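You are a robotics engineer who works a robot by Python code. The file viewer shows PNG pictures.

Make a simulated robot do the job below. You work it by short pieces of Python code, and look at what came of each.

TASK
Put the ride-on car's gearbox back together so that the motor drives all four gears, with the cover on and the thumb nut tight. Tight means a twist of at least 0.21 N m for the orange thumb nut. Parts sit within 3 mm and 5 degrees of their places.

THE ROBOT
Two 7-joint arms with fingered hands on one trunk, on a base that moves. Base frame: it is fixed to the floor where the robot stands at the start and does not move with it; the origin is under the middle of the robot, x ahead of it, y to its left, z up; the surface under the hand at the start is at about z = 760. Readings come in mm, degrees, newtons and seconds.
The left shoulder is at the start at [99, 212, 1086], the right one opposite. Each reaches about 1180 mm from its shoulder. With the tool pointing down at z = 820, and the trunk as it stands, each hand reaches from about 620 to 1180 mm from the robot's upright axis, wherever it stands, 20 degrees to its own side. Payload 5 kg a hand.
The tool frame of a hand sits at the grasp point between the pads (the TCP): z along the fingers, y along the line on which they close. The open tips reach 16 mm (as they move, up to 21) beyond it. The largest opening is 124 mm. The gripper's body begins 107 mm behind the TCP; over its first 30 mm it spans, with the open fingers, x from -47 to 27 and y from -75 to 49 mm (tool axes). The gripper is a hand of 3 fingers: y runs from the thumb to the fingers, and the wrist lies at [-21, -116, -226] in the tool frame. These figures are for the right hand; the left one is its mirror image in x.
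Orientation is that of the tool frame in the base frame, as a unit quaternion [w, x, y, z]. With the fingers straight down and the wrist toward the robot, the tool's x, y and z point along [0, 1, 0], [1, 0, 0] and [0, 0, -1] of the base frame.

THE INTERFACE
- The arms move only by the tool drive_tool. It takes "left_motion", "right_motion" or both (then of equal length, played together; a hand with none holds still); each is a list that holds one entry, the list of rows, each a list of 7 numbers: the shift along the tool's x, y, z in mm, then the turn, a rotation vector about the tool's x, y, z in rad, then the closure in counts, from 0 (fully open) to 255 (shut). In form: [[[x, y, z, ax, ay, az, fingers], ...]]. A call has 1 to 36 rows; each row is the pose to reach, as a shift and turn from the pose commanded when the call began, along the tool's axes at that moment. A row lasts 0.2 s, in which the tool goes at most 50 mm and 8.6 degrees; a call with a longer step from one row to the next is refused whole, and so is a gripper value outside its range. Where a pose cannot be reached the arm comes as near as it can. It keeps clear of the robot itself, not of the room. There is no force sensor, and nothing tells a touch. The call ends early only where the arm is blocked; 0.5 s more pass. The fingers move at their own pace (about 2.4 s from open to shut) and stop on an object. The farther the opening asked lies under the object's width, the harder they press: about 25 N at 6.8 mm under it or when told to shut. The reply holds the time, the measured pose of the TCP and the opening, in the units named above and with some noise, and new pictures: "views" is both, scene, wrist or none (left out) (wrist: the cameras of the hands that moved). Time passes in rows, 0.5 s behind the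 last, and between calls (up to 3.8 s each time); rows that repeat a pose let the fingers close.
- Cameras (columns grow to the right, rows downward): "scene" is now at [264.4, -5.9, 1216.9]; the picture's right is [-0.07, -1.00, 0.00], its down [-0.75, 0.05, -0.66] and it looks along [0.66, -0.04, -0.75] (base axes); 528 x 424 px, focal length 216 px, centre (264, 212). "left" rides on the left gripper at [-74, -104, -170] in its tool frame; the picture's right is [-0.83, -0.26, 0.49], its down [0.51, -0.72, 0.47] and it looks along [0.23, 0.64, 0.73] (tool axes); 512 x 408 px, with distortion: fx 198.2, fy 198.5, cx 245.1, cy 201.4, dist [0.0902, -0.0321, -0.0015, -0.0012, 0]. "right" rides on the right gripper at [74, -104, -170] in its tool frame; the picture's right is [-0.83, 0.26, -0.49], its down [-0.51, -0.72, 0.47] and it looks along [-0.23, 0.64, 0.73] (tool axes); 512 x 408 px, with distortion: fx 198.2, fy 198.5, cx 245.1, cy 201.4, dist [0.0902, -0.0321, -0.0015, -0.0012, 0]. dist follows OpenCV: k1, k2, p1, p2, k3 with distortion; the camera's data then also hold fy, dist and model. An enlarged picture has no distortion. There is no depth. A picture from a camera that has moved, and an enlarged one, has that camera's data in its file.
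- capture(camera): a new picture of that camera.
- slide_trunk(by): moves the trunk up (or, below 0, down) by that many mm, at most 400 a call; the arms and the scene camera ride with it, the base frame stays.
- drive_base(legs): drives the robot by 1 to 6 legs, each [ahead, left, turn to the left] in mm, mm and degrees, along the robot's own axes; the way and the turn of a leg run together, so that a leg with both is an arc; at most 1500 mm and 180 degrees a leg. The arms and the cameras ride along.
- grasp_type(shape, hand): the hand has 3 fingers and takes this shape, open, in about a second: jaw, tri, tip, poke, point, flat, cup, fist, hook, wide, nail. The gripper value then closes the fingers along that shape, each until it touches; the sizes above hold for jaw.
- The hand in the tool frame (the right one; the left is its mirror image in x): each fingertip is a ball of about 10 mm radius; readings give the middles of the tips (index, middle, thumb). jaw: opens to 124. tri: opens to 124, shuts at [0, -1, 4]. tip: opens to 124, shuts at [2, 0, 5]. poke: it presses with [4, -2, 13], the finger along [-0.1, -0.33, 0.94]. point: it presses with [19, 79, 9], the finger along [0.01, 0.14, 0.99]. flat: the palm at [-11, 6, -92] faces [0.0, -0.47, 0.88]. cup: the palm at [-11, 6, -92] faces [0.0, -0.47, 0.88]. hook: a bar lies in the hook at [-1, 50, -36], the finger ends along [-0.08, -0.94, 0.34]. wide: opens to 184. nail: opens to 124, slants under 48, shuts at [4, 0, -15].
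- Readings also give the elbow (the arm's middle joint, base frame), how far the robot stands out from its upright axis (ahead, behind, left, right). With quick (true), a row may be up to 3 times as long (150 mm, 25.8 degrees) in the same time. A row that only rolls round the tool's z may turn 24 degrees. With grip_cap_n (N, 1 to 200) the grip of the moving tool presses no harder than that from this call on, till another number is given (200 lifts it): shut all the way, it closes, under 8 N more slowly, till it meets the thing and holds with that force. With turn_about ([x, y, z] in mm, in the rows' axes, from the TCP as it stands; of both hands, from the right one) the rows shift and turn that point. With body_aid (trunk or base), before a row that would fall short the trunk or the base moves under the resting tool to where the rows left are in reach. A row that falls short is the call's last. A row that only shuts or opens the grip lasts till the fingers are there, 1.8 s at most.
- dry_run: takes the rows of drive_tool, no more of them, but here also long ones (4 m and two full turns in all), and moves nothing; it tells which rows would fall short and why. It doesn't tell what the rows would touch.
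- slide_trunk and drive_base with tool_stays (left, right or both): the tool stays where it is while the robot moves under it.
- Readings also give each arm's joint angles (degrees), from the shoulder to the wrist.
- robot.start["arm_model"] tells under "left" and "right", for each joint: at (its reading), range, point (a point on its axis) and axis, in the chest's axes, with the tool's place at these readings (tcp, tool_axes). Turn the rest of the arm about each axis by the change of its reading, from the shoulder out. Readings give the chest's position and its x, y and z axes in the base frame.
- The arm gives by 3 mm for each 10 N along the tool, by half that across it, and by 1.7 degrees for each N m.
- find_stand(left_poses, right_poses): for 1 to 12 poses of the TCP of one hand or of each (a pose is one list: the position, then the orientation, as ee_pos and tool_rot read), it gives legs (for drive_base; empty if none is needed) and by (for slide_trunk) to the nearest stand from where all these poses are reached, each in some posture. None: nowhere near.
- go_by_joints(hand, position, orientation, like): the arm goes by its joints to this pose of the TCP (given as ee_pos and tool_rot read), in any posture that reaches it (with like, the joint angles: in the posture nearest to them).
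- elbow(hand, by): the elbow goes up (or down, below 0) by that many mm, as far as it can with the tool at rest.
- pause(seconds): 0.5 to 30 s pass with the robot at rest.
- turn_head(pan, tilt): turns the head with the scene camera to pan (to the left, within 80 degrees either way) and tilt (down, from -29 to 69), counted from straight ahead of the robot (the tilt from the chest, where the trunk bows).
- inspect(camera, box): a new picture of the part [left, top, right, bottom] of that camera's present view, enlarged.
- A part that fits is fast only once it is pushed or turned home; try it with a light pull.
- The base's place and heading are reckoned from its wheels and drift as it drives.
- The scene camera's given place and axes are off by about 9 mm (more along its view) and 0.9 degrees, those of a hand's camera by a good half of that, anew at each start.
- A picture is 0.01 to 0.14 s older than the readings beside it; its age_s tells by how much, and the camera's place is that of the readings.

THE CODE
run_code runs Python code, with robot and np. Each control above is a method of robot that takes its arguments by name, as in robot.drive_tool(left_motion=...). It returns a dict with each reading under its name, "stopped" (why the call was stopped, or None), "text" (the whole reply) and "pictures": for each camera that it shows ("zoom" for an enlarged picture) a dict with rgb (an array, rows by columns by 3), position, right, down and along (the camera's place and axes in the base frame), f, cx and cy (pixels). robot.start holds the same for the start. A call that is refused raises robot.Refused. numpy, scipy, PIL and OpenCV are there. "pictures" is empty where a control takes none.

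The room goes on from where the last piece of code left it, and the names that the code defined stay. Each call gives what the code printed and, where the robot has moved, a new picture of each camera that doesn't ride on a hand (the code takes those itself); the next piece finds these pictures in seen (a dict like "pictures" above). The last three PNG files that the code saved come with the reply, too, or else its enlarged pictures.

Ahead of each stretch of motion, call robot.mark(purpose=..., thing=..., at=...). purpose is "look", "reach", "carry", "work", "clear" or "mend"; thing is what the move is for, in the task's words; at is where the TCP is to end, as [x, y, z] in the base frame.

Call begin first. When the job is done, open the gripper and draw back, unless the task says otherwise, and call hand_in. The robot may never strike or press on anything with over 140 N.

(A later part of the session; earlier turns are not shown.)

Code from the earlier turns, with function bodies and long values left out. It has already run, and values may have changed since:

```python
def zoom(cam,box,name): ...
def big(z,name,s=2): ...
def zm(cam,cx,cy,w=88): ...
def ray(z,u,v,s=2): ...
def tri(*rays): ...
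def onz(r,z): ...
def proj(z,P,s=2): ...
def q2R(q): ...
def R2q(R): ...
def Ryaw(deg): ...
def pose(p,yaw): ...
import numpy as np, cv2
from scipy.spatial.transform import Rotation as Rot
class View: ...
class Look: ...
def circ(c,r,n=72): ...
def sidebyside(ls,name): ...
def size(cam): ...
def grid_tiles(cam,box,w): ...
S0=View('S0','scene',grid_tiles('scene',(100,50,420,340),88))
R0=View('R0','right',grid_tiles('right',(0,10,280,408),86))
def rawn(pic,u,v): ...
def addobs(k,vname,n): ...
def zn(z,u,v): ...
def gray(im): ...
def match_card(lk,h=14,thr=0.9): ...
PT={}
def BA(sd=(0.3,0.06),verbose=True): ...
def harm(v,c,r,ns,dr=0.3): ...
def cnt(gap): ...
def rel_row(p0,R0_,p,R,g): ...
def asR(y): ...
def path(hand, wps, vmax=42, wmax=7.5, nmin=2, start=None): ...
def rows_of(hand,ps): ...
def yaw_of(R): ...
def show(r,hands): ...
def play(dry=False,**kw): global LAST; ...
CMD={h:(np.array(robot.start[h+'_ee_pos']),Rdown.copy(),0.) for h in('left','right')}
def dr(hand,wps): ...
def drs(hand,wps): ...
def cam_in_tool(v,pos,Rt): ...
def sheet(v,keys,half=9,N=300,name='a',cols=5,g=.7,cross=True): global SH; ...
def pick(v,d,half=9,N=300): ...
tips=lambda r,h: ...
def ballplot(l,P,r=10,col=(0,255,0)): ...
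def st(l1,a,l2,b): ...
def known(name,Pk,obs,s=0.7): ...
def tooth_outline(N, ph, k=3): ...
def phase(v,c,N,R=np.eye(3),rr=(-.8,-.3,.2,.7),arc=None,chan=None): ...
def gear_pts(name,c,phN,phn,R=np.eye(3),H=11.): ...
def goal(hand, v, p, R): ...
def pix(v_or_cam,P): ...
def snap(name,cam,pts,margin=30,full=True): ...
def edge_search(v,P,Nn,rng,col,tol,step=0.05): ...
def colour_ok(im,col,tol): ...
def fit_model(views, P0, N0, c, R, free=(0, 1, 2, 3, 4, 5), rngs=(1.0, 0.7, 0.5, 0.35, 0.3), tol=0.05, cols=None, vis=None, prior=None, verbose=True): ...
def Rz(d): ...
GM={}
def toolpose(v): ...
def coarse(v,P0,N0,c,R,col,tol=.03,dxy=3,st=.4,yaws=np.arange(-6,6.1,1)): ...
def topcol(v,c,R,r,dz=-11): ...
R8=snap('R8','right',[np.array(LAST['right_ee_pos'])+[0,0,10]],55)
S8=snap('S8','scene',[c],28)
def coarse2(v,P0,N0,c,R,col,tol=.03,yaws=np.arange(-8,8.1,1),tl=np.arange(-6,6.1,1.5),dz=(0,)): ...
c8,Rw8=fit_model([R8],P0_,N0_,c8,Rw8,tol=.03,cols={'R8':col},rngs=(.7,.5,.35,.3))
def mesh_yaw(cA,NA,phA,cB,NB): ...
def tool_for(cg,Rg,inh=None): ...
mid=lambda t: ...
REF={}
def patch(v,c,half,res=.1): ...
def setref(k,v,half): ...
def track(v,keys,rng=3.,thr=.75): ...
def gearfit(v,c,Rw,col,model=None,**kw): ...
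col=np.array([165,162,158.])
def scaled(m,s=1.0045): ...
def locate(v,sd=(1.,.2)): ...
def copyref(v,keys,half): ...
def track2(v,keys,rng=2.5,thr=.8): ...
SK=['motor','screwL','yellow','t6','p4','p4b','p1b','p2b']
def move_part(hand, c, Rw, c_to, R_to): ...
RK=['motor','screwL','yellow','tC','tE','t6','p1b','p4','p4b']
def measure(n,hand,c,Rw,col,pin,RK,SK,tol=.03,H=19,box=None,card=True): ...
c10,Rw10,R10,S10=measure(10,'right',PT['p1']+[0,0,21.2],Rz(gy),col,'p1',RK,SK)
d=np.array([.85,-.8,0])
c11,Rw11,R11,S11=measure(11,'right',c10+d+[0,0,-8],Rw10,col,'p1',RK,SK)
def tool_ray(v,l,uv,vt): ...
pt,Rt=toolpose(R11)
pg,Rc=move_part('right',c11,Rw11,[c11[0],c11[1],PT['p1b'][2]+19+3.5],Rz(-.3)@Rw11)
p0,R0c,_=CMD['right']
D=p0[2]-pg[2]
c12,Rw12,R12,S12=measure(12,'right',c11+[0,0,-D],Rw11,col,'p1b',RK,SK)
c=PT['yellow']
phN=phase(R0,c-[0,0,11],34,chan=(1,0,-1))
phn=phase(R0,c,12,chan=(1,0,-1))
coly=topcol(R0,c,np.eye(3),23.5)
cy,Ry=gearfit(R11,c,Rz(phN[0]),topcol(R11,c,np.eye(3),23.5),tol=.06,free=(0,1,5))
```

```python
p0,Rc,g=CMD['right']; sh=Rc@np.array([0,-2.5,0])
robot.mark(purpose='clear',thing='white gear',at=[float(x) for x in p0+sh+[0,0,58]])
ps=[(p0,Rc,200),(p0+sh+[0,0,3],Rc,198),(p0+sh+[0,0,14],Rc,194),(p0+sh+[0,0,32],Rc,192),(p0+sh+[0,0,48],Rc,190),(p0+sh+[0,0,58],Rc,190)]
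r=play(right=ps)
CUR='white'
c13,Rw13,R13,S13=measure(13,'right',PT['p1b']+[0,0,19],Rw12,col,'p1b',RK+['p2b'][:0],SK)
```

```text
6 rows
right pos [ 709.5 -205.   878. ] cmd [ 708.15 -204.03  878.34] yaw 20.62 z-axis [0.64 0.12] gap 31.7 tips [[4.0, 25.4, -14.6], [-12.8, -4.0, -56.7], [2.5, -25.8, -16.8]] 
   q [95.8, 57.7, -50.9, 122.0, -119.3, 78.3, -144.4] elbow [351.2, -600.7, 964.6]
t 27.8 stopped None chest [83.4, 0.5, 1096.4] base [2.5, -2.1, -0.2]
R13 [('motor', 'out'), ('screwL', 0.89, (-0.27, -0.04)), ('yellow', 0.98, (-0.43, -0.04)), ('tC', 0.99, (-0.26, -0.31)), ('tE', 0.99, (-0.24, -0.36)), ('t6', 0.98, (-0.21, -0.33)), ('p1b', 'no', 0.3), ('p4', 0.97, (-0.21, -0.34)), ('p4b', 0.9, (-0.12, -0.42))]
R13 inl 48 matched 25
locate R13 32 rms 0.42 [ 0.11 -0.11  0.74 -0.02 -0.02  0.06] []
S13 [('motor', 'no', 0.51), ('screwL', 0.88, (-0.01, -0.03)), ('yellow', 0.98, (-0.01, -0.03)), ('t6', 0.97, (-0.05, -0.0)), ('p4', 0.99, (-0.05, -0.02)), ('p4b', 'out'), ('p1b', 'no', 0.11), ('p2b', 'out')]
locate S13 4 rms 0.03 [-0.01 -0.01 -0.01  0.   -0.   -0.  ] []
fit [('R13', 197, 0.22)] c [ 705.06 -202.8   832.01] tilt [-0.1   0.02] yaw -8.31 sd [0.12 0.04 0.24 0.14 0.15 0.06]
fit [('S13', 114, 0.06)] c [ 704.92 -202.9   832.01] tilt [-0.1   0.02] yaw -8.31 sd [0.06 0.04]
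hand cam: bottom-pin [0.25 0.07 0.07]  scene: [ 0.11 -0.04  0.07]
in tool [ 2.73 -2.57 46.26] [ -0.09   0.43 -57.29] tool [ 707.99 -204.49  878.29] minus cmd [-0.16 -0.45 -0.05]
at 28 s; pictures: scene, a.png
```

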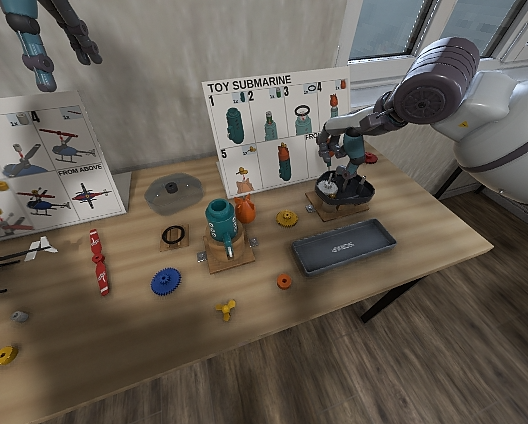

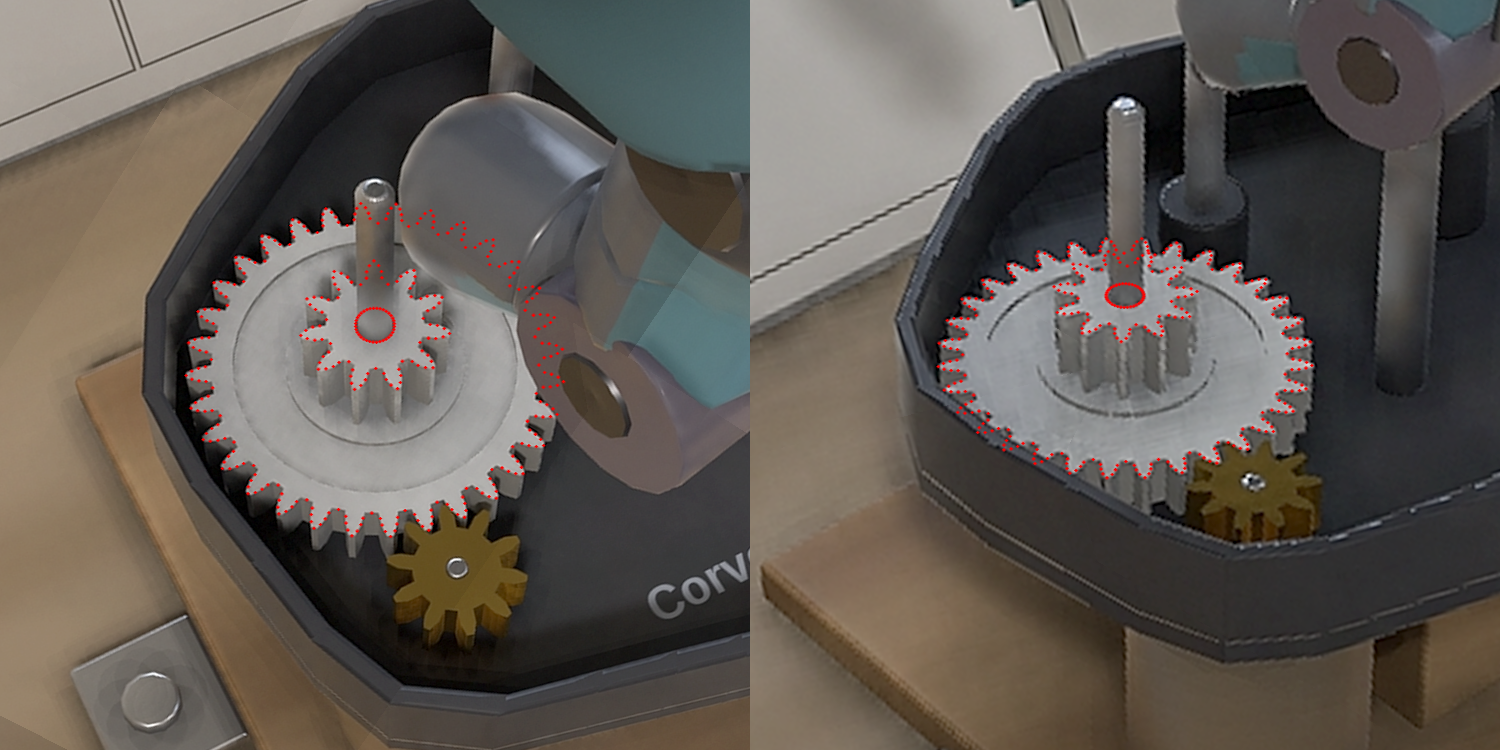

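```python
WH=(c13,Rw13)
Rg=Ryaw(11); tg=cy-Rg@np.array([3.5,-.5,0]); tg[2]=785
pg,Rc=goal('right',R13,tg,Rg); p0,R0c,g=CMD['right']
robot.mark(purpose='reach',thing='yellow gear',at=[float(tg[0]),float(tg[1]),762.5])
mid=lambda t:Rot.from_rotvec(Rot.from_matrix(Rc@R0c.T).as_rotvec()*t).as_matrix()@R0c
ps=path('right',[([684,-150,872],mid(.4),190),(pg+[3,-5,45],Rc,190),(pg,Rc,190)],vmax=30)
r=play(right=ps)
CUR='yellow'
R14=snap('R14','right',[cy],55); S14=snap('S14','scene',[cy],28)
pt,Rt=toolpose(R14); print('actual',pt,yaw_of(Rt),np.degrees(Rt[:2,2]))
c,Rw=gearfit(R14,cy,Ry,coly,tol=.06,free=(0,1,5),rngs=(2,1.5,1,.7,.5,.35,.3))
gearfit(R14,c,Rw,coly,tol=.06,rngs=(.5,.35,.3))
print('gear in tool',Rt.T@(c-pt))
sidebyside([R14.look(c,55,750).gain(.7).dots(c+GM[CUR][0]@Rw.T,(255,0,0)),S14.look(c,55,750).gain(.7)],'a')
```

```text
8 rows
right pos [651.6 -93.2 785.1] cmd [649.88 -91.94 785.05] yaw 10.87 z-axis [0.23 0.1 ] gap 31.7 tips [[4.0, 25.4, -14.6], [-12.8, -4.0, -56.7], [2.5, -25.8, -16.8]] 
   q [90.5, 46.7, -60.6, 130.1, -140.2, 87.9, -120.5] elbow [392.4, -540.0, 894.2]
t 29.9 stopped None chest [83.5, 0.5, 1096.4] base [2.5, -2.1, -0.2]
actual [650.47 -93.03 784.38] 10.944714207395982 [0.2  0.25]
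fit [('R14', 188, 0.19)] c [648.39 -89.57 779.04] tilt [0. 0.] yaw -4.35 sd [0.02 0.02 0.04]
fit [('R14', 186, 0.2)] c [648.63 -89.66 778.66] tilt [-0.03  0.07] yaw -4.34 sd [0.12 0.05 0.21 0.12 0.11 0.05]
gear in tool [ 3.77 -1.41  5.35]
at 30 s; pictures: scene, a.png
```

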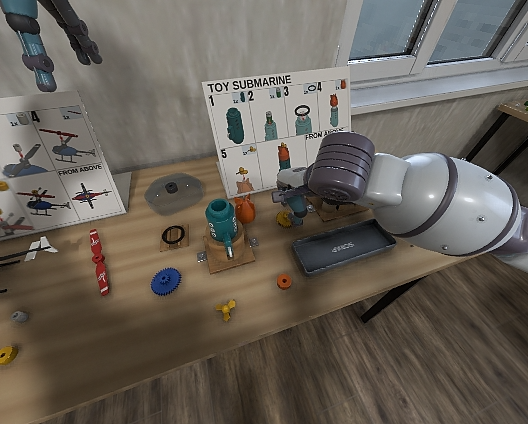

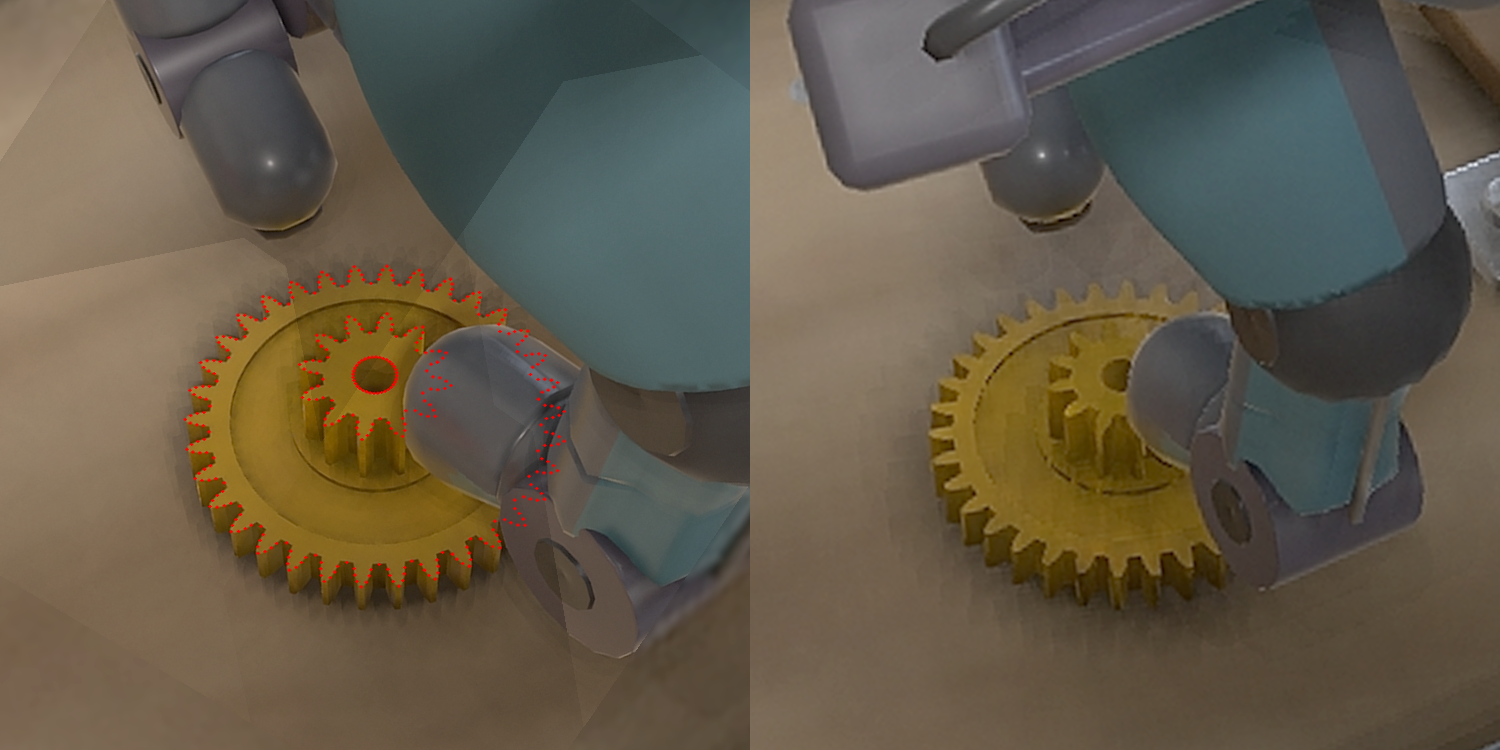

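```python
d=Rt@(np.array([3.7,-1.3,5.55])-np.array([3.7,-1.0,-16.3]))
p0,Rc,g=CMD['right']; pg=p0+d
ps=[(p0+d*[1,1,f],Rc,194) for f in (.3,.65,.9,1)]+[(pg,Rc,255),(pg,Rc,255)]
r=play(right=ps,grip_cap_n=6)
def inhand(n,hand,c,Rw,col,tol=.06,dxy=6,yaws=np.arange(-6,6.1,1.5),scene=False):
    Rv=snap(hand[0].upper()+str(n),hand,[c],55); P0,N0,_=GM[CUR]
    c1,R1_=coarse(Rv,P0,N0,c,Rw,col,tol=tol,dxy=dxy,st=.5,yaws=yaws)
    c1,R1_=gearfit(Rv,c1,R1_,col,tol=tol,free=(0,1,5),rngs=(.7,.5))
    c1,R1_=gearfit(Rv,c1,R1_,col,tol=tol,rngs=(.7,.5,.35,.3))
    pt,Rt=toolpose(Rv); print('in tool',Rt.T@(c1-pt),np.degrees(Rt.T@R1_[:,2]),'tool',pt,'minus cmd',pt-CMD[hand][0])
    ls=[Rv.look(c1,40,750).gain(.7).dots(c1+P0@R1_.T,(255,0,0))]
    ls.append(snap('S'+str(n),'scene',[c1],25).look(c1,40,750).gain(.7))
    sidebyside(ls,'a')
    return c1,R1_,Rv,(Rt.T@(c1-pt),Rt.T@R1_)
c15,Rw15,R15,INH=inhand(15,'right',c,Rw,coly)
```

```text
6 rows
right pos [650.6 -91.6 761.9] cmd [649.67 -91.9  763.2 ] yaw 10.87 z-axis [0.31 0.19] gap 18.4 tips [[5.9, 14.0, -14.5], [-12.8, -4.0, -56.7], [2.2, -25.1, -15.6]] 
   q [88.8, 46.9, -61.7, 129.5, -142.5, 86.2, -120.3] elbow [390.6, -538.2, 885.4]
t 32.2 stopped None chest [83.3, 0.5, 1096.4] base [2.5, -2.1, -0.2]
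fit [('R15', 148, 0.16)] c [644.05 -88.46 779.04] tilt [0. 0.] yaw -2.23 sd [0.02 0.02 0.05]
fit [('R15', 127, 0.19)] c [644.52 -88.64 778.34] tilt [0.1  0.03] yaw -2.25 sd [0.18 0.07 0.26 0.19 0.18 0.1 ]
in tool [  3.58  -5.13 -16.08] [  0.36   0.39 -57.29] tool [650.3  -91.07 762.26] minus cmd [ 0.63  0.83 -0.94]
at 32 s; pictures: scene, a.png
```

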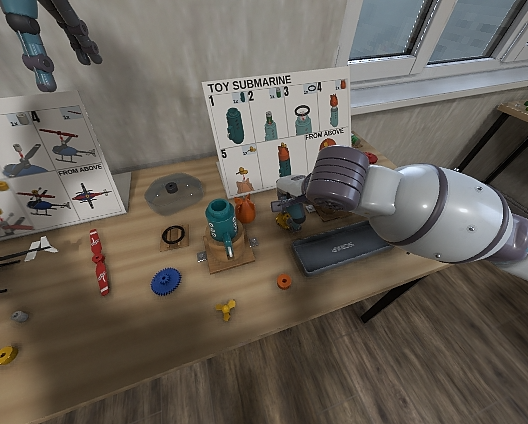

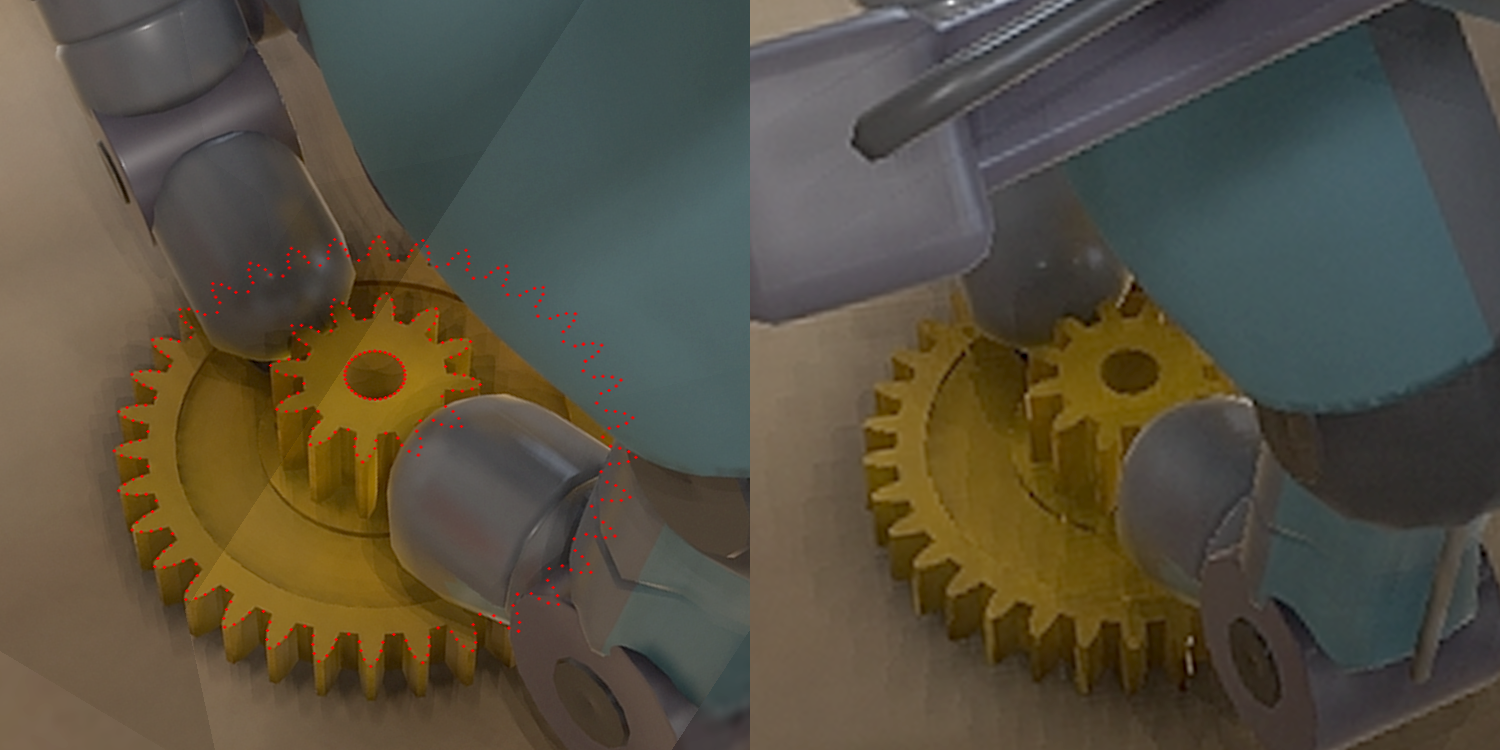

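```python
wy=np.degrees(np.arctan2(WH[1][1,0],WH[1][0,0]))-3.7
print('white pinion phase',wy,phase(R13,WH[0],11,chan=(1,1,1)))
my=mesh_yaw(PT['p1'],11,wy,PT['p2'],34); print(my)
for k in range(-5,0):
    gy=my+k*360/34; tg,Rg=tool_for(PT['p2b']+[0,0,19],Rz(gy))
    print(round(gy,1),'tool yaw %.1f'%yaw_of(Rg),{n:(Rg.T@(PT[n]-tg)).round(1).tolist() for n in('p1','stud','p3')})
pt,Rt=toolpose(R11)
l1=R11.look(c11-[0,0,15],75,1000); l2=S11.look(c11+[0,0,10],75,1000)
def tdots(l,P,col=(0,255,0)): return l.dots(pt+np.array(P,float)@Rt.T,col,2)
tdots(l1.gain(.7),[(11.5,-51,-23),(-12.5,-51,-23),(11,-51,-64)]).save('a'); tdots(l2.gain(.7),[(11.5,-51,-23),(-12.5,-51,-23),(-12.5,-62,-23),(11.5,-62,-23),(11,-51,-64)]).save('b')
```

```text
white pinion phase -12.005082717137398 (-11.608410571115249, 60.7215144272485)
3.4338669290373662
-49.5 tool yaw -36.3 {'p1': [8.9, -41.2, -40.9], 'stud': [-29.9, -28.1, -73.6], 'p3': [-30.9, 12.7, -40.9]}
-38.9 tool yaw -25.7 {'p1': [15.5, -39.6, -40.9], 'stud': [-25.1, -33.9, -73.6], 'p3': [-33.5, 6.1, -41.0]}
-28.3 tool yaw -15.1 {'p1': [21.7, -36.9, -40.8], 'stud': [-19.2, -38.8, -73.6], 'p3': [-34.9, -1.0, -41.0]}
-17.7 tool yaw -4.5 {'p1': [27.2, -33.1, -40.8], 'stud': [-12.6, -42.4, -73.5], 'p3': [-35.0, -8.1, -41.1]}
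-7.2 tool yaw 6.0 {'p1': [32.0, -28.3, -40.7], 'stud': [-5.4, -44.8, -73.5], 'p3': [-33.7, -15.2, -41.1]}
at 32 s; pictures: a.png, b.png
```

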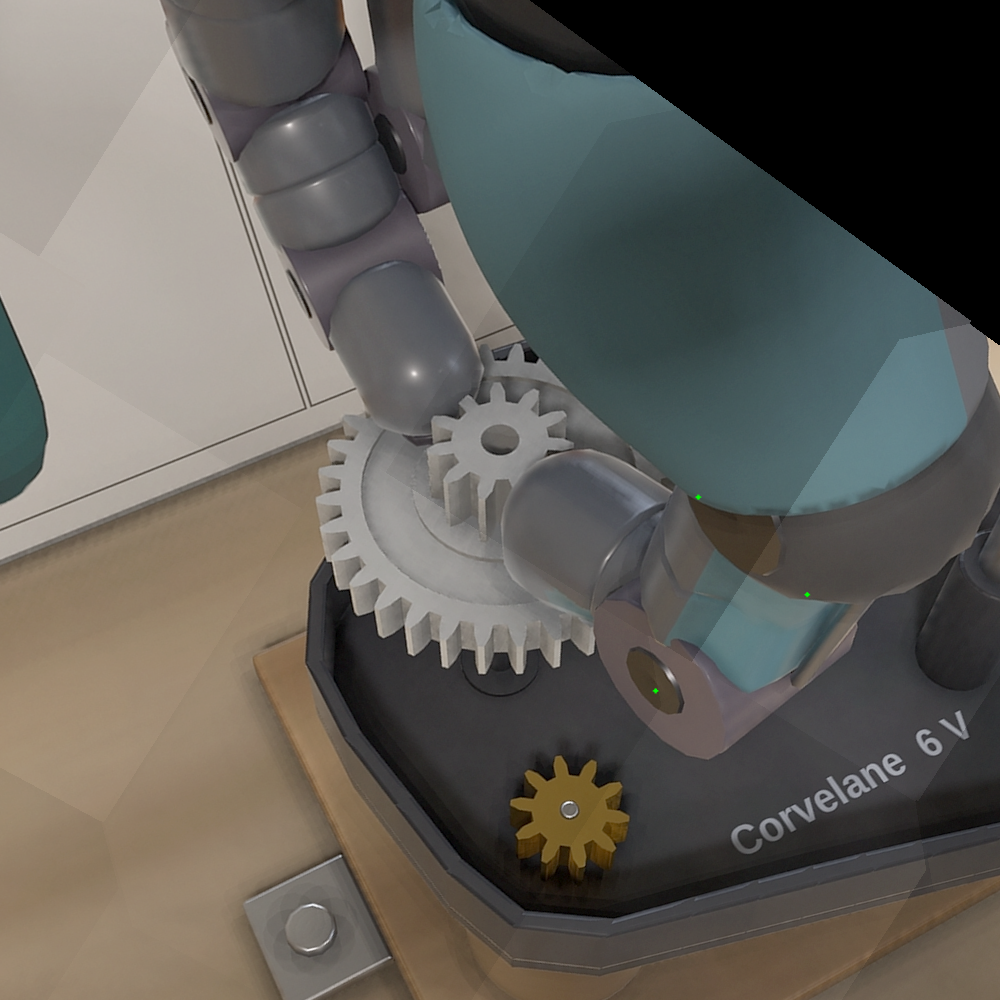

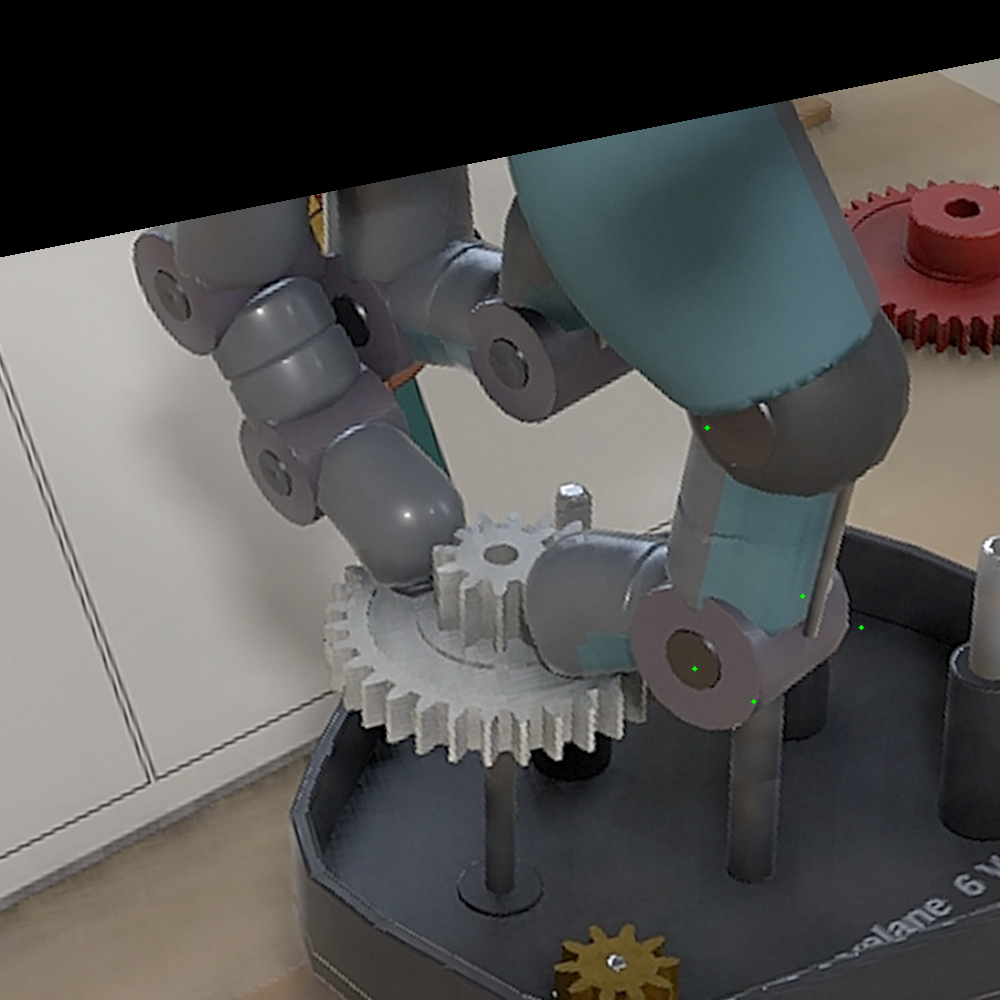

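```python
gy=my-3*360/34
tg,Rg=tool_for(PT['p2']+[0,1.0,19+5],Rz(gy)); print(tg,yaw_of(Rg))
pg,Rc=goal('right',R15,tg,Rg); p0,R0c,g=CMD['right']
pg=tg+[0,.5,0]   # near the housing the tool ended within 0.5 mm of the commanded place
robot.mark(purpose='carry',thing='yellow gear',at=[float(x) for x in tg-[0,0,44]])
mid=lambda t:Rot.from_rotvec(Rot.from_matrix(Rc@R0c.T).as_rotvec()*t).as_matrix()@R0c
ps=[(p0+[0,0,z],R0c,255) for z in (4,12,24)]
ps+=path('right',[(p0+[4,-3,70],mid(.08),255),([678,-125,880],mid(.4),255),([722,-190,894],mid(.9),255),(pg+[0,9,9],Rc,255),(pg,Rc,255)],vmax=27,start=ps[-1])
for x in ps: print(x[0],round(yaw_of(x[1]),1))
play(dry=True,right=ps)
r=play(right=ps)
del REF['yellow'],REF['yellow@scene']
PT['whiteS']=WH[0].copy(); addobs('whiteS','R13',R13.norm(WH[0]))
RK=['screwL','tC','tE','t6','p4','p4b','p3']; SK=['screwL','t6','p4','motor','p1']
copyref(S13,['motor','p4'],7.5); copyref(S13,['p1'],4);  copyref(R13,['motor'],8); RK.append('motor')
c16,Rw16,R16,S16=measure(16,'right',PT['p2']+[0,1.0,24],Rz(gy),coly,'p2',RK,SK,tol=.06,box=(0,60,300,408))
```

```text
[ 735.15 -231.99  874.32] -15.131617038951633
[649.67 -91.9  767.2 ] 11.1
[649.67 -91.9  775.2 ] 11.1
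[649.67 -91.9  787.2 ] 11.1
[649.98 -92.12 799.44] 10.9
[651.93 -93.55 821.09] 9.9
[656.37 -97.7  844.26] 7.9
[ 666.72 -110.37  866.89] 4.3
[ 679.02 -126.34  880.63] 0.3
[ 692.93 -144.8   887.33] -4.1
[ 708.18 -166.48  892.08] -8.7
[ 721.4  -188.8   893.99] -12.2
[ 732.74 -211.79  888.66] -14.5
[ 735.15 -226.29  880.32] -15.0
[ 735.15 -231.49  874.32] -15.0
14 rows: every row is in reach
right fingertips at the last pose, as now bent (base frame): [[751.0, -230.0, 889.0], [728.0, -244.0, 931.0], [712.0, -223.0, 890.0]]
14 rows
right pos [ 735.6 -230.3  874.7] cmd [ 735.15 -231.49  874.32] yaw -14.95 z-axis [0.13 0.39] gap 15.1 tips [[6.1, 14.4, -14.0], [-12.8, -3.3, -65.7], [2.7, -22.7, -16.8]] 
   q [98.0, 52.1, -53.4, 120.6, -134.4, 97.9, -112.5] elbow [387.2, -570.9, 953.2]
t 35.5 stopped None chest [83.5, 0.4, 1096.4] base [2.5, -2.1, -0.2]
R16 [('screwL', 'no', 0.74), ('tC', 0.96, (0.27, 0.01)), ('tE', 0.99, (0.32, -0.0)), ('t6', 0.98, (0.3, -0.03)), ('p4', 'no', 0.0), ('p4b', 'no', 0.79), ('p3', 'no', 0.36), ('motor', 'out')]
R16 inl 109 matched 45
locate R16 43 rms 0.45 [-0.01  0.58  0.27  0.01 -0.01  0.  ] []
S16 [('screwL', 0.89, (-0.01, -0.12)), ('t6', 'out'), ('p4', 0.9, (-0.01, -0.09)), ('motor', 0.94, (0.01, -0.07)), ('p1', 'out')]
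locate S16 3 rms 0.05 [-0.03  0.   -0.    0.   -0.01 -0.  ] []
fit [('R16', 21, 0.27)] c [ 730.05 -225.47  892.98] tilt [-1.65  0.64] yaw -28.40 sd [0.37 0.33 0.69 0.64 0.45 0.35]
fit [('S16', 8, 0.11)] c [ 730.67 -224.78  892.98] tilt [-1.65  0.64] yaw -28.40 sd [0.19 0.26]
hand cam: bottom-pin [-0.41  2.59  7.6 ]  scene: [0.21 3.27 7.6 ]
in tool [  3.56  -5.94 -17.47] [  0.5   -1.83 -57.26] tool [ 734.87 -230.34  875.48] minus cmd [-0.28  1.15  1.17]
at 35 s; pictures: scene, a.png
```

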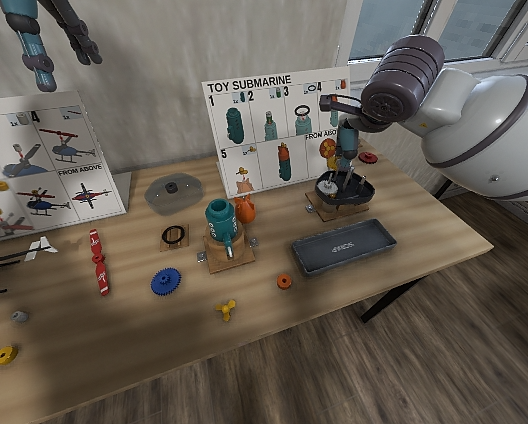

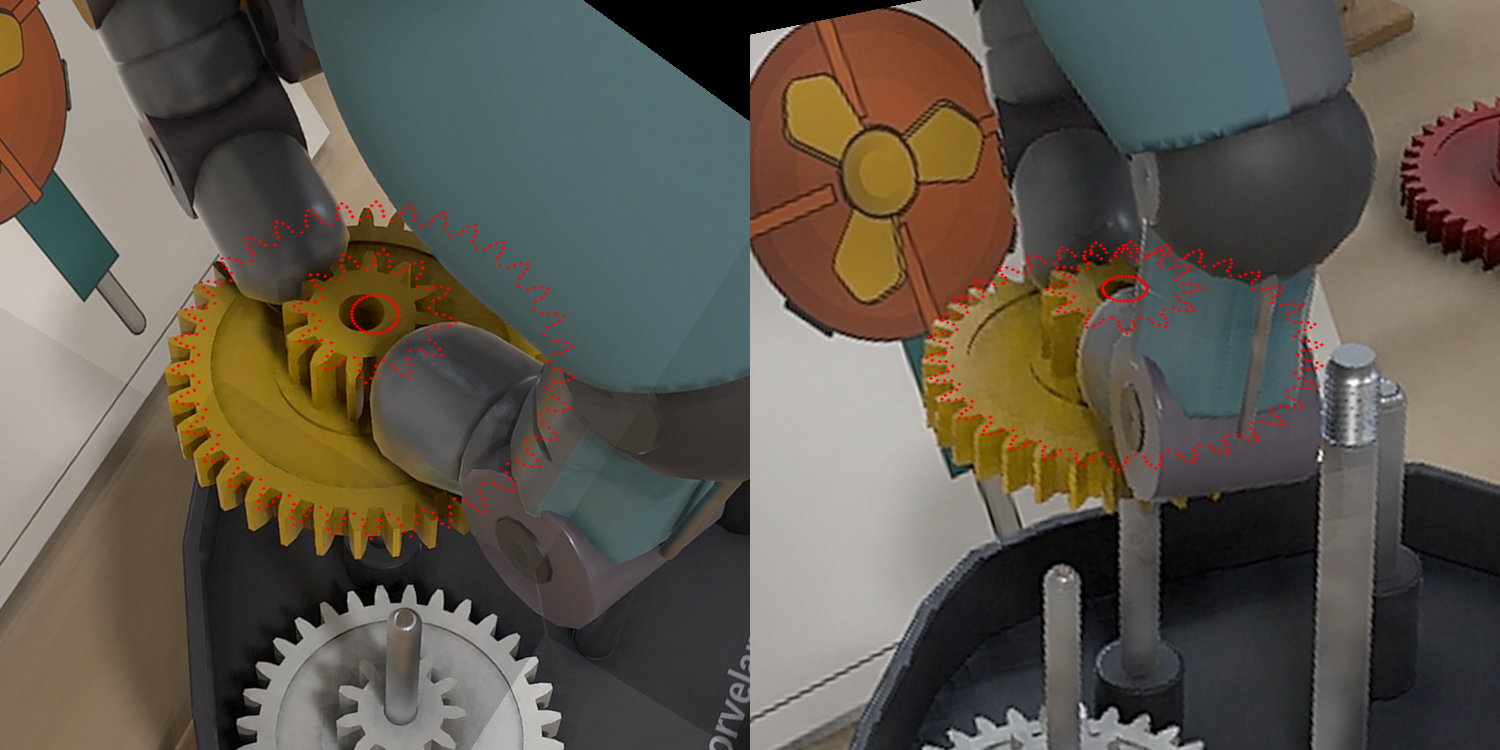

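```python
l1=R16.look(c16-[0,0,15],55,750)
ch=onz(R16.ray(l1.n(361,313)),c16[2]-1.5); P0_,N0_,_=GM['yellow']
c,Rw=coarse2(R16,P0_,N0_,ch,Rz(gy),coly,tol=.06,yaws=np.arange(-8,8.1,1),tl=np.arange(-9,9.1,1.5),dz=(-3,-1.5,0,1.5))
c16,Rw16=gearfit(R16,c,Rw,coly,tol=.06,rngs=(.7,.5,.35,.3))
pt,Rt=toolpose(R16); print('in tool',Rt.T@(c16-pt),np.degrees(Rt.T@Rw16[:,2]))
cs,Rs=gearfit(S16,c16,Rw16,topcol(S16,c16,Rw16,23.5)*0+[160,125,35],tol=.08,free=(0,1),rngs=(1.,.7,.5,.35,.3))
print(c16-Rw16[:,2]*19-PT['p2'],cs-Rw16[:,2]*19-PT['p2'])
sidebyside([R16.look(c16,38,750).gain(.7).dots(c16+P0_@Rw16.T,(255,0,0)),S16.look(c16,38,750).gain(.7).dots(c16+P0_@Rw16.T,(255,0,0))],'a')
sheet(R16,['p1','p2b','whiteS','motor','screwL'],name='b',g=.45)
```

```text
coarse score 16.61127717348995
fit [('R16', 104, 0.21)] c [ 732.97 -226.01  890.18] tilt [ 0.   -0.57] yaw -28.76 sd [0.17 0.16 0.34 0.22 0.19 0.12]
in tool [  3.77  -2.97 -14.67] [ -0.24   0.07 -57.3 ]
fit [('S16', 29, 0.05)] c [ 733.43 -226.06  890.18] tilt [ 0.   -0.57] yaw -28.76 sd [0.11 0.1 ]
[1.97 2.44 4.79] [2.43 2.4  4.79]
at 35 s; pictures: a.png, b.png
```

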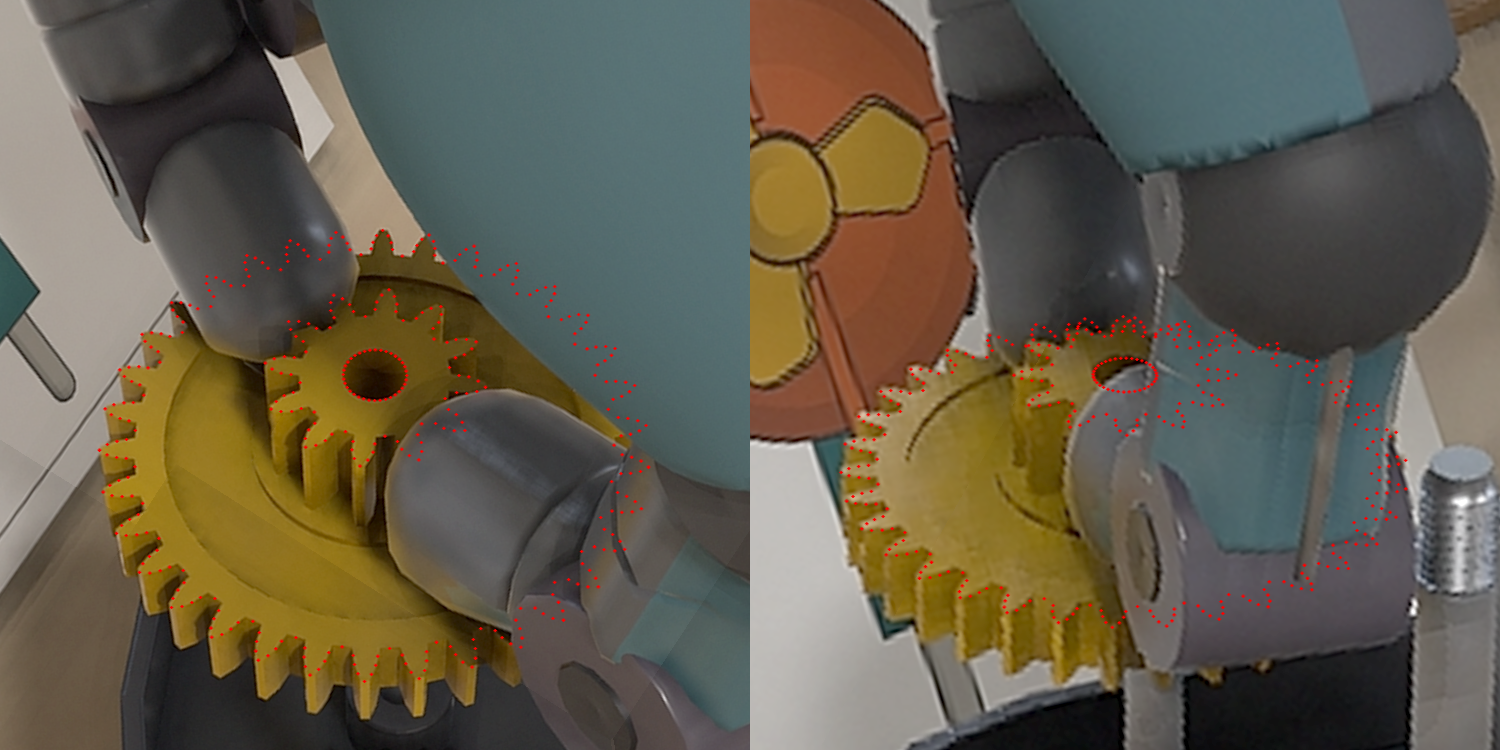

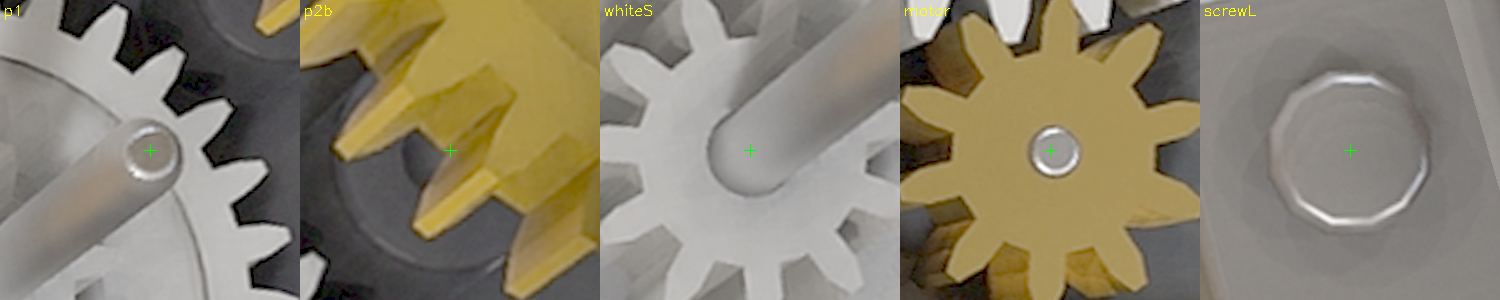

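```python
pick(R16,dict(p1=(153,151),screwL=(151,150))); copyref(R16,['p1'],1.8); copyref(R16,['screwL','motor'],7); RK=['screwL','tC','tE','t6','motor','p1']
copyref(S16,['p1'],4); copyref(S16,['stud','p2b'],5); SK=['screwL','p4','motor','p1','stud','p2b']
pg,Rc=move_part('right',c16,Rw16,c16+[-1.55,-2.2,-3.2],Rz(-28.4)); p0=CMD['right'][0]
r=play(right=[(p0+(pg-p0)*[1,1,.5],Rc,255),(pg,Rc,255)])
c17,Rw17,R17,S17=measure(17,'right',PT['p2']+[0,0,20.8],Rz(-28.4),coly,'p2',RK,SK,tol=.07,box=(0,60,300,408))
```

```text
2 rows
right pos [ 733.4 -233.8  871.7] cmd [ 733.64 -233.84  871.17] yaw -14.86 z-axis [ 0.42 -0.54] gap 15.1 tips [[6.1, 14.4, -14.0], [-12.8, -3.3, -65.7], [2.7, -22.7, -16.8]] 
   q [97.7, 52.6, -53.9, 121.1, -135.3, 97.8, -112.6] elbow [383.6, -574.1, 953.2]
t 36.2 stopped None chest [83.6, 0.5, 1096.3] base [2.5, -2.1, -0.2]
R17 [('screwL', 0.99, (0.31, 0.32)), ('tC', 0.96, (0.33, 0.38)), ('tE', 0.99, (0.4, 0.39)), ('t6', 0.98, (0.39, 0.41)), ('motor', 0.99, (0.32, 0.37)), ('p1', 'out')]
R17 inl 107 matched 38
locate R17 41 rms 0.43 [ 0.45  0.24 -0.11 -0.04 -0.    0.05] [('c9', 1.2)]
S17 [('screwL', 0.89, (0.01, -0.0)), ('p4', 0.91, (0.09, -0.17)), ('motor', 0.95, (0.05, -0.05)), ('p1', 'out'), ('stud', 'no', 0.63), ('p2b', 0.9, (0.01, 0.02))]
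locate S17 4 rms 0.13 [-0.    0.01  0.05 -0.   -0.    0.  ] []
fit [('R17', 99, 0.23)] c [ 730.82 -228.71  886.49] tilt [-0.13  0.19] yaw -28.94 sd [0.22 0.2  0.41 0.22 0.21 0.14]
fit [('S17', 8, 0.07)] c [ 730.69 -228.59  886.49] tilt [-0.13  0.19] yaw -28.94 sd [0.22 0.18]
hand cam: bottom-pin [-0.14 -0.51  1.1 ]  scene: [-0.27 -0.39  1.1 ]
in tool [  3.99  -3.39 -15.31] [ -0.28   0.25 -57.29] tool [ 733.15 -233.58  871.24] minus cmd [-0.49  0.26  0.06]
at 36 s; pictures: scene, a.png
```

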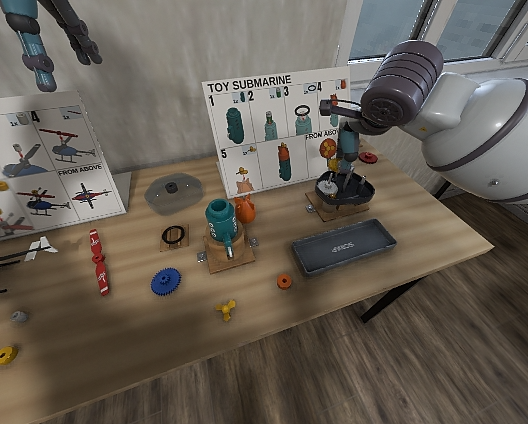

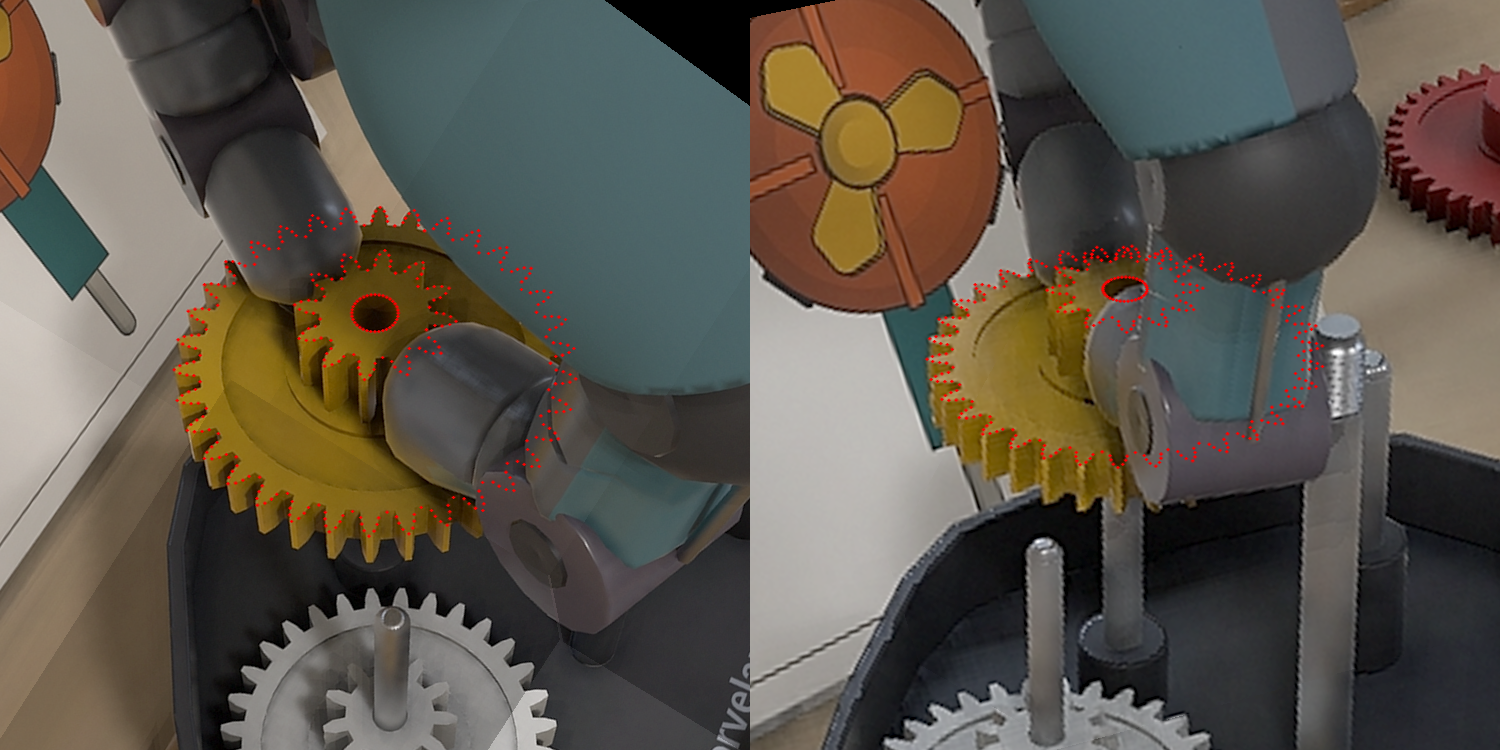

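```python
pg,Rc=move_part('right',c17,Rw17,c17+[.1,.45,0],Rz(.5)@Rw17)
r=play(right=[(pg+[0,0,-z],Rc,255) for z in (1,3.5,7,11)])
c18,Rw18,R18,S18=measure(18,'right',c17+[.1,.45,-11],Rz(-28.4),coly,'p2',RK,SK,tol=.07,box=(0,60,300,408))
```

```text
4 rows
right pos [ 734.6 -234.4  861. ] cmd [ 733.78 -233.36  860.17] yaw -14.38 z-axis [ 0.26 -0.52] gap 15.0 tips [[6.1, 14.4, -14.0], [-12.8, -3.3, -65.7], [2.7, -22.7, -16.8]] 
   q [96.8, 52.7, -54.3, 121.0, -135.9, 96.6, -112.8] elbow [382.6, -573.8, 952.4]
t 37.3 stopped None chest [83.5, 0.5, 1096.4] base [2.5, -2.1, -0.2]
R18 [('screwL', 0.98, (-0.68, -0.33)), ('tC', 0.97, (-0.61, -0.34)), ('tE', 0.99, (-0.56, -0.3)), ('t6', 0.98, (-0.56, -0.27)), ('motor', 0.99, (-0.66, -0.33)), ('p1', 'out')]
R18 inl 94 matched 32
locate R18 34 rms 0.58 [-0.28 -0.72  0.23 -0.03  0.04  0.05] [('c114', 1.5)]
S18 [('screwL', 0.89, (0.02, -0.14)), ('p4', 0.93, (-0.06, -0.05)), ('motor', 0.97, (-0.02, -0.09)), ('p1', 'out'), ('stud', 'no', -0.03), ('p2b', 'out')]
locate S18 3 rms 0.07 [-0.04 -0.   -0.02  0.   -0.01 -0.  ] []
fit [('R18', 100, 0.22)] c [ 731.69 -228.8   874.61] tilt [ 1.25 -0.75] yaw -28.36 sd [0.19 0.17 0.35 0.21 0.17 0.12]
fit [('S18', 10, 0.1)] c [ 732.   -228.43  874.61] tilt [ 1.25 -0.75] yaw -28.36 sd [0.21 0.18]
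hand cam: bottom-pin [  0.27  -0.29 -10.77]  scene: [  0.59   0.08 -10.77]
in tool [  3.77  -3.02 -14.5 ] [ -0.86   1.81 -57.26] tool [ 733.75 -233.34  860.16] minus cmd [-0.03  0.02 -0.01]
at 37 s; pictures: scene, a.png
```

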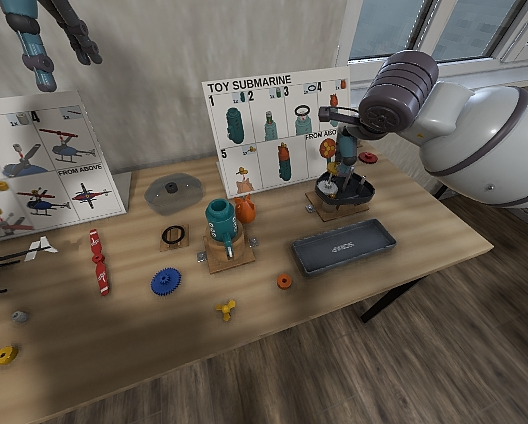

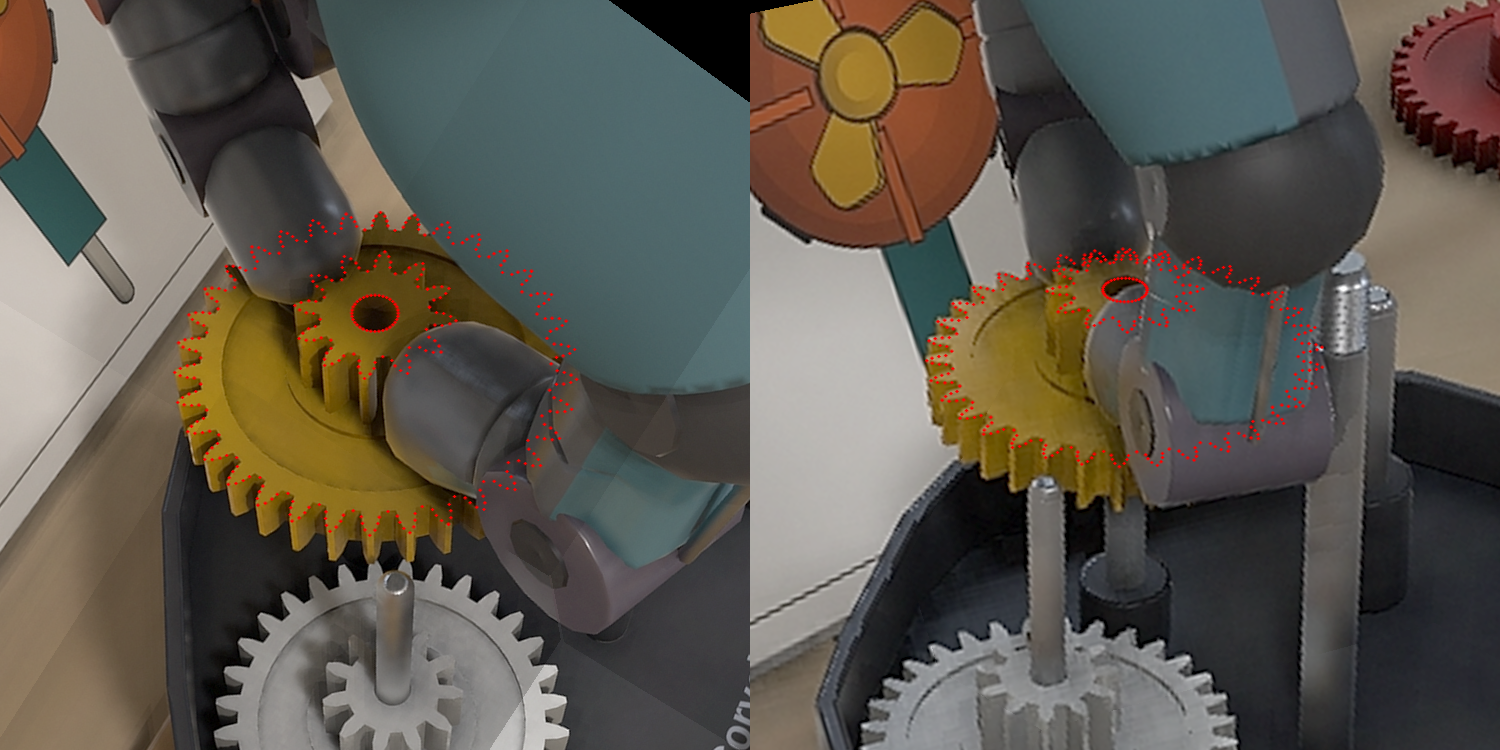

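```python
p0,Rc,_=CMD['right']; D=28.2; d=np.array([-.4,.5,0])
r=play(right=[(p0+d+[0,0,-z],Rc,255) for z in (5,12,18,22,25.5,D)])
c19,Rw19,R19,S19=measure(19,'right',PT['p2b']+[0,0,24],Rz(-28.4),coly,'p2b',RK,SK,tol=.07,box=(0,60,300,408))
```

```text
6 rows
right pos [ 734.1 -232.   831.8] cmd [ 733.38 -232.86  831.97] yaw -14.38 z-axis [ 0.42 -0.54] gap 15.4 tips [[6.1, 14.4, -14.0], [-12.8, -3.3, -65.7], [2.7, -22.7, -16.8]] 
   q [94.7, 52.9, -55.6, 120.9, -138.2, 94.5, -111.9] elbow [374.0, -574.5, 938.9]
t 38.8 stopped None chest [83.5, 0.3, 1096.4] base [2.5, -2.1, -0.2]
R19 [('screwL', 0.88, (0.21, -0.41)), ('tC', 0.99, (0.29, -0.42)), ('tE', 0.99, (0.3, -0.38)), ('t6', 0.95, (0.28, -0.33)), ('motor', 'out'), ('p1', 0.83, (0.19, -0.25))]
R19 inl 83 matched 28
locate R19 29 rms 0.62 [-0.32  0.11 -0.53  0.03  0.02  0.03] [('c9', 1.4), ('c117', 1.5)]
S19 [('screwL', 0.93, (-0.15, -0.04)), ('p4', 0.91, (-0.12, -0.04)), ('motor', 0.94, (-0.11, -0.07)), ('p1', 'no', 0.67), ('stud', 'no', 0.13), ('p2b', 'no', 0.4)]
locate S19 3 rms 0.04 [-0.03 -0.03  0.01  0.01 -0.   -0.  ] []
fit [('R19', 73, 0.17)] c [ 731.09 -228.34  847.1 ] tilt [-0.18  1.24] yaw -28.13 sd [0.26 0.23 0.49 0.27 0.21 0.15]
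fit [('S19', 9, 0.05)] c [ 731.4  -228.32  847.1 ] tilt [-0.18  1.24] yaw -28.13 sd [0.18 0.2 ]
hand cam: bottom-pin [ 0.05 -0.3   5.33]  scene: [ 0.35 -0.29  5.33]
in tool [  3.13  -3.21 -14.96] [  0.76  -0.05 -57.29] tool [ 733.51 -232.29  832.18] minus cmd [0.13 0.57 0.21]
at 39 s; pictures: scene, a.png
```

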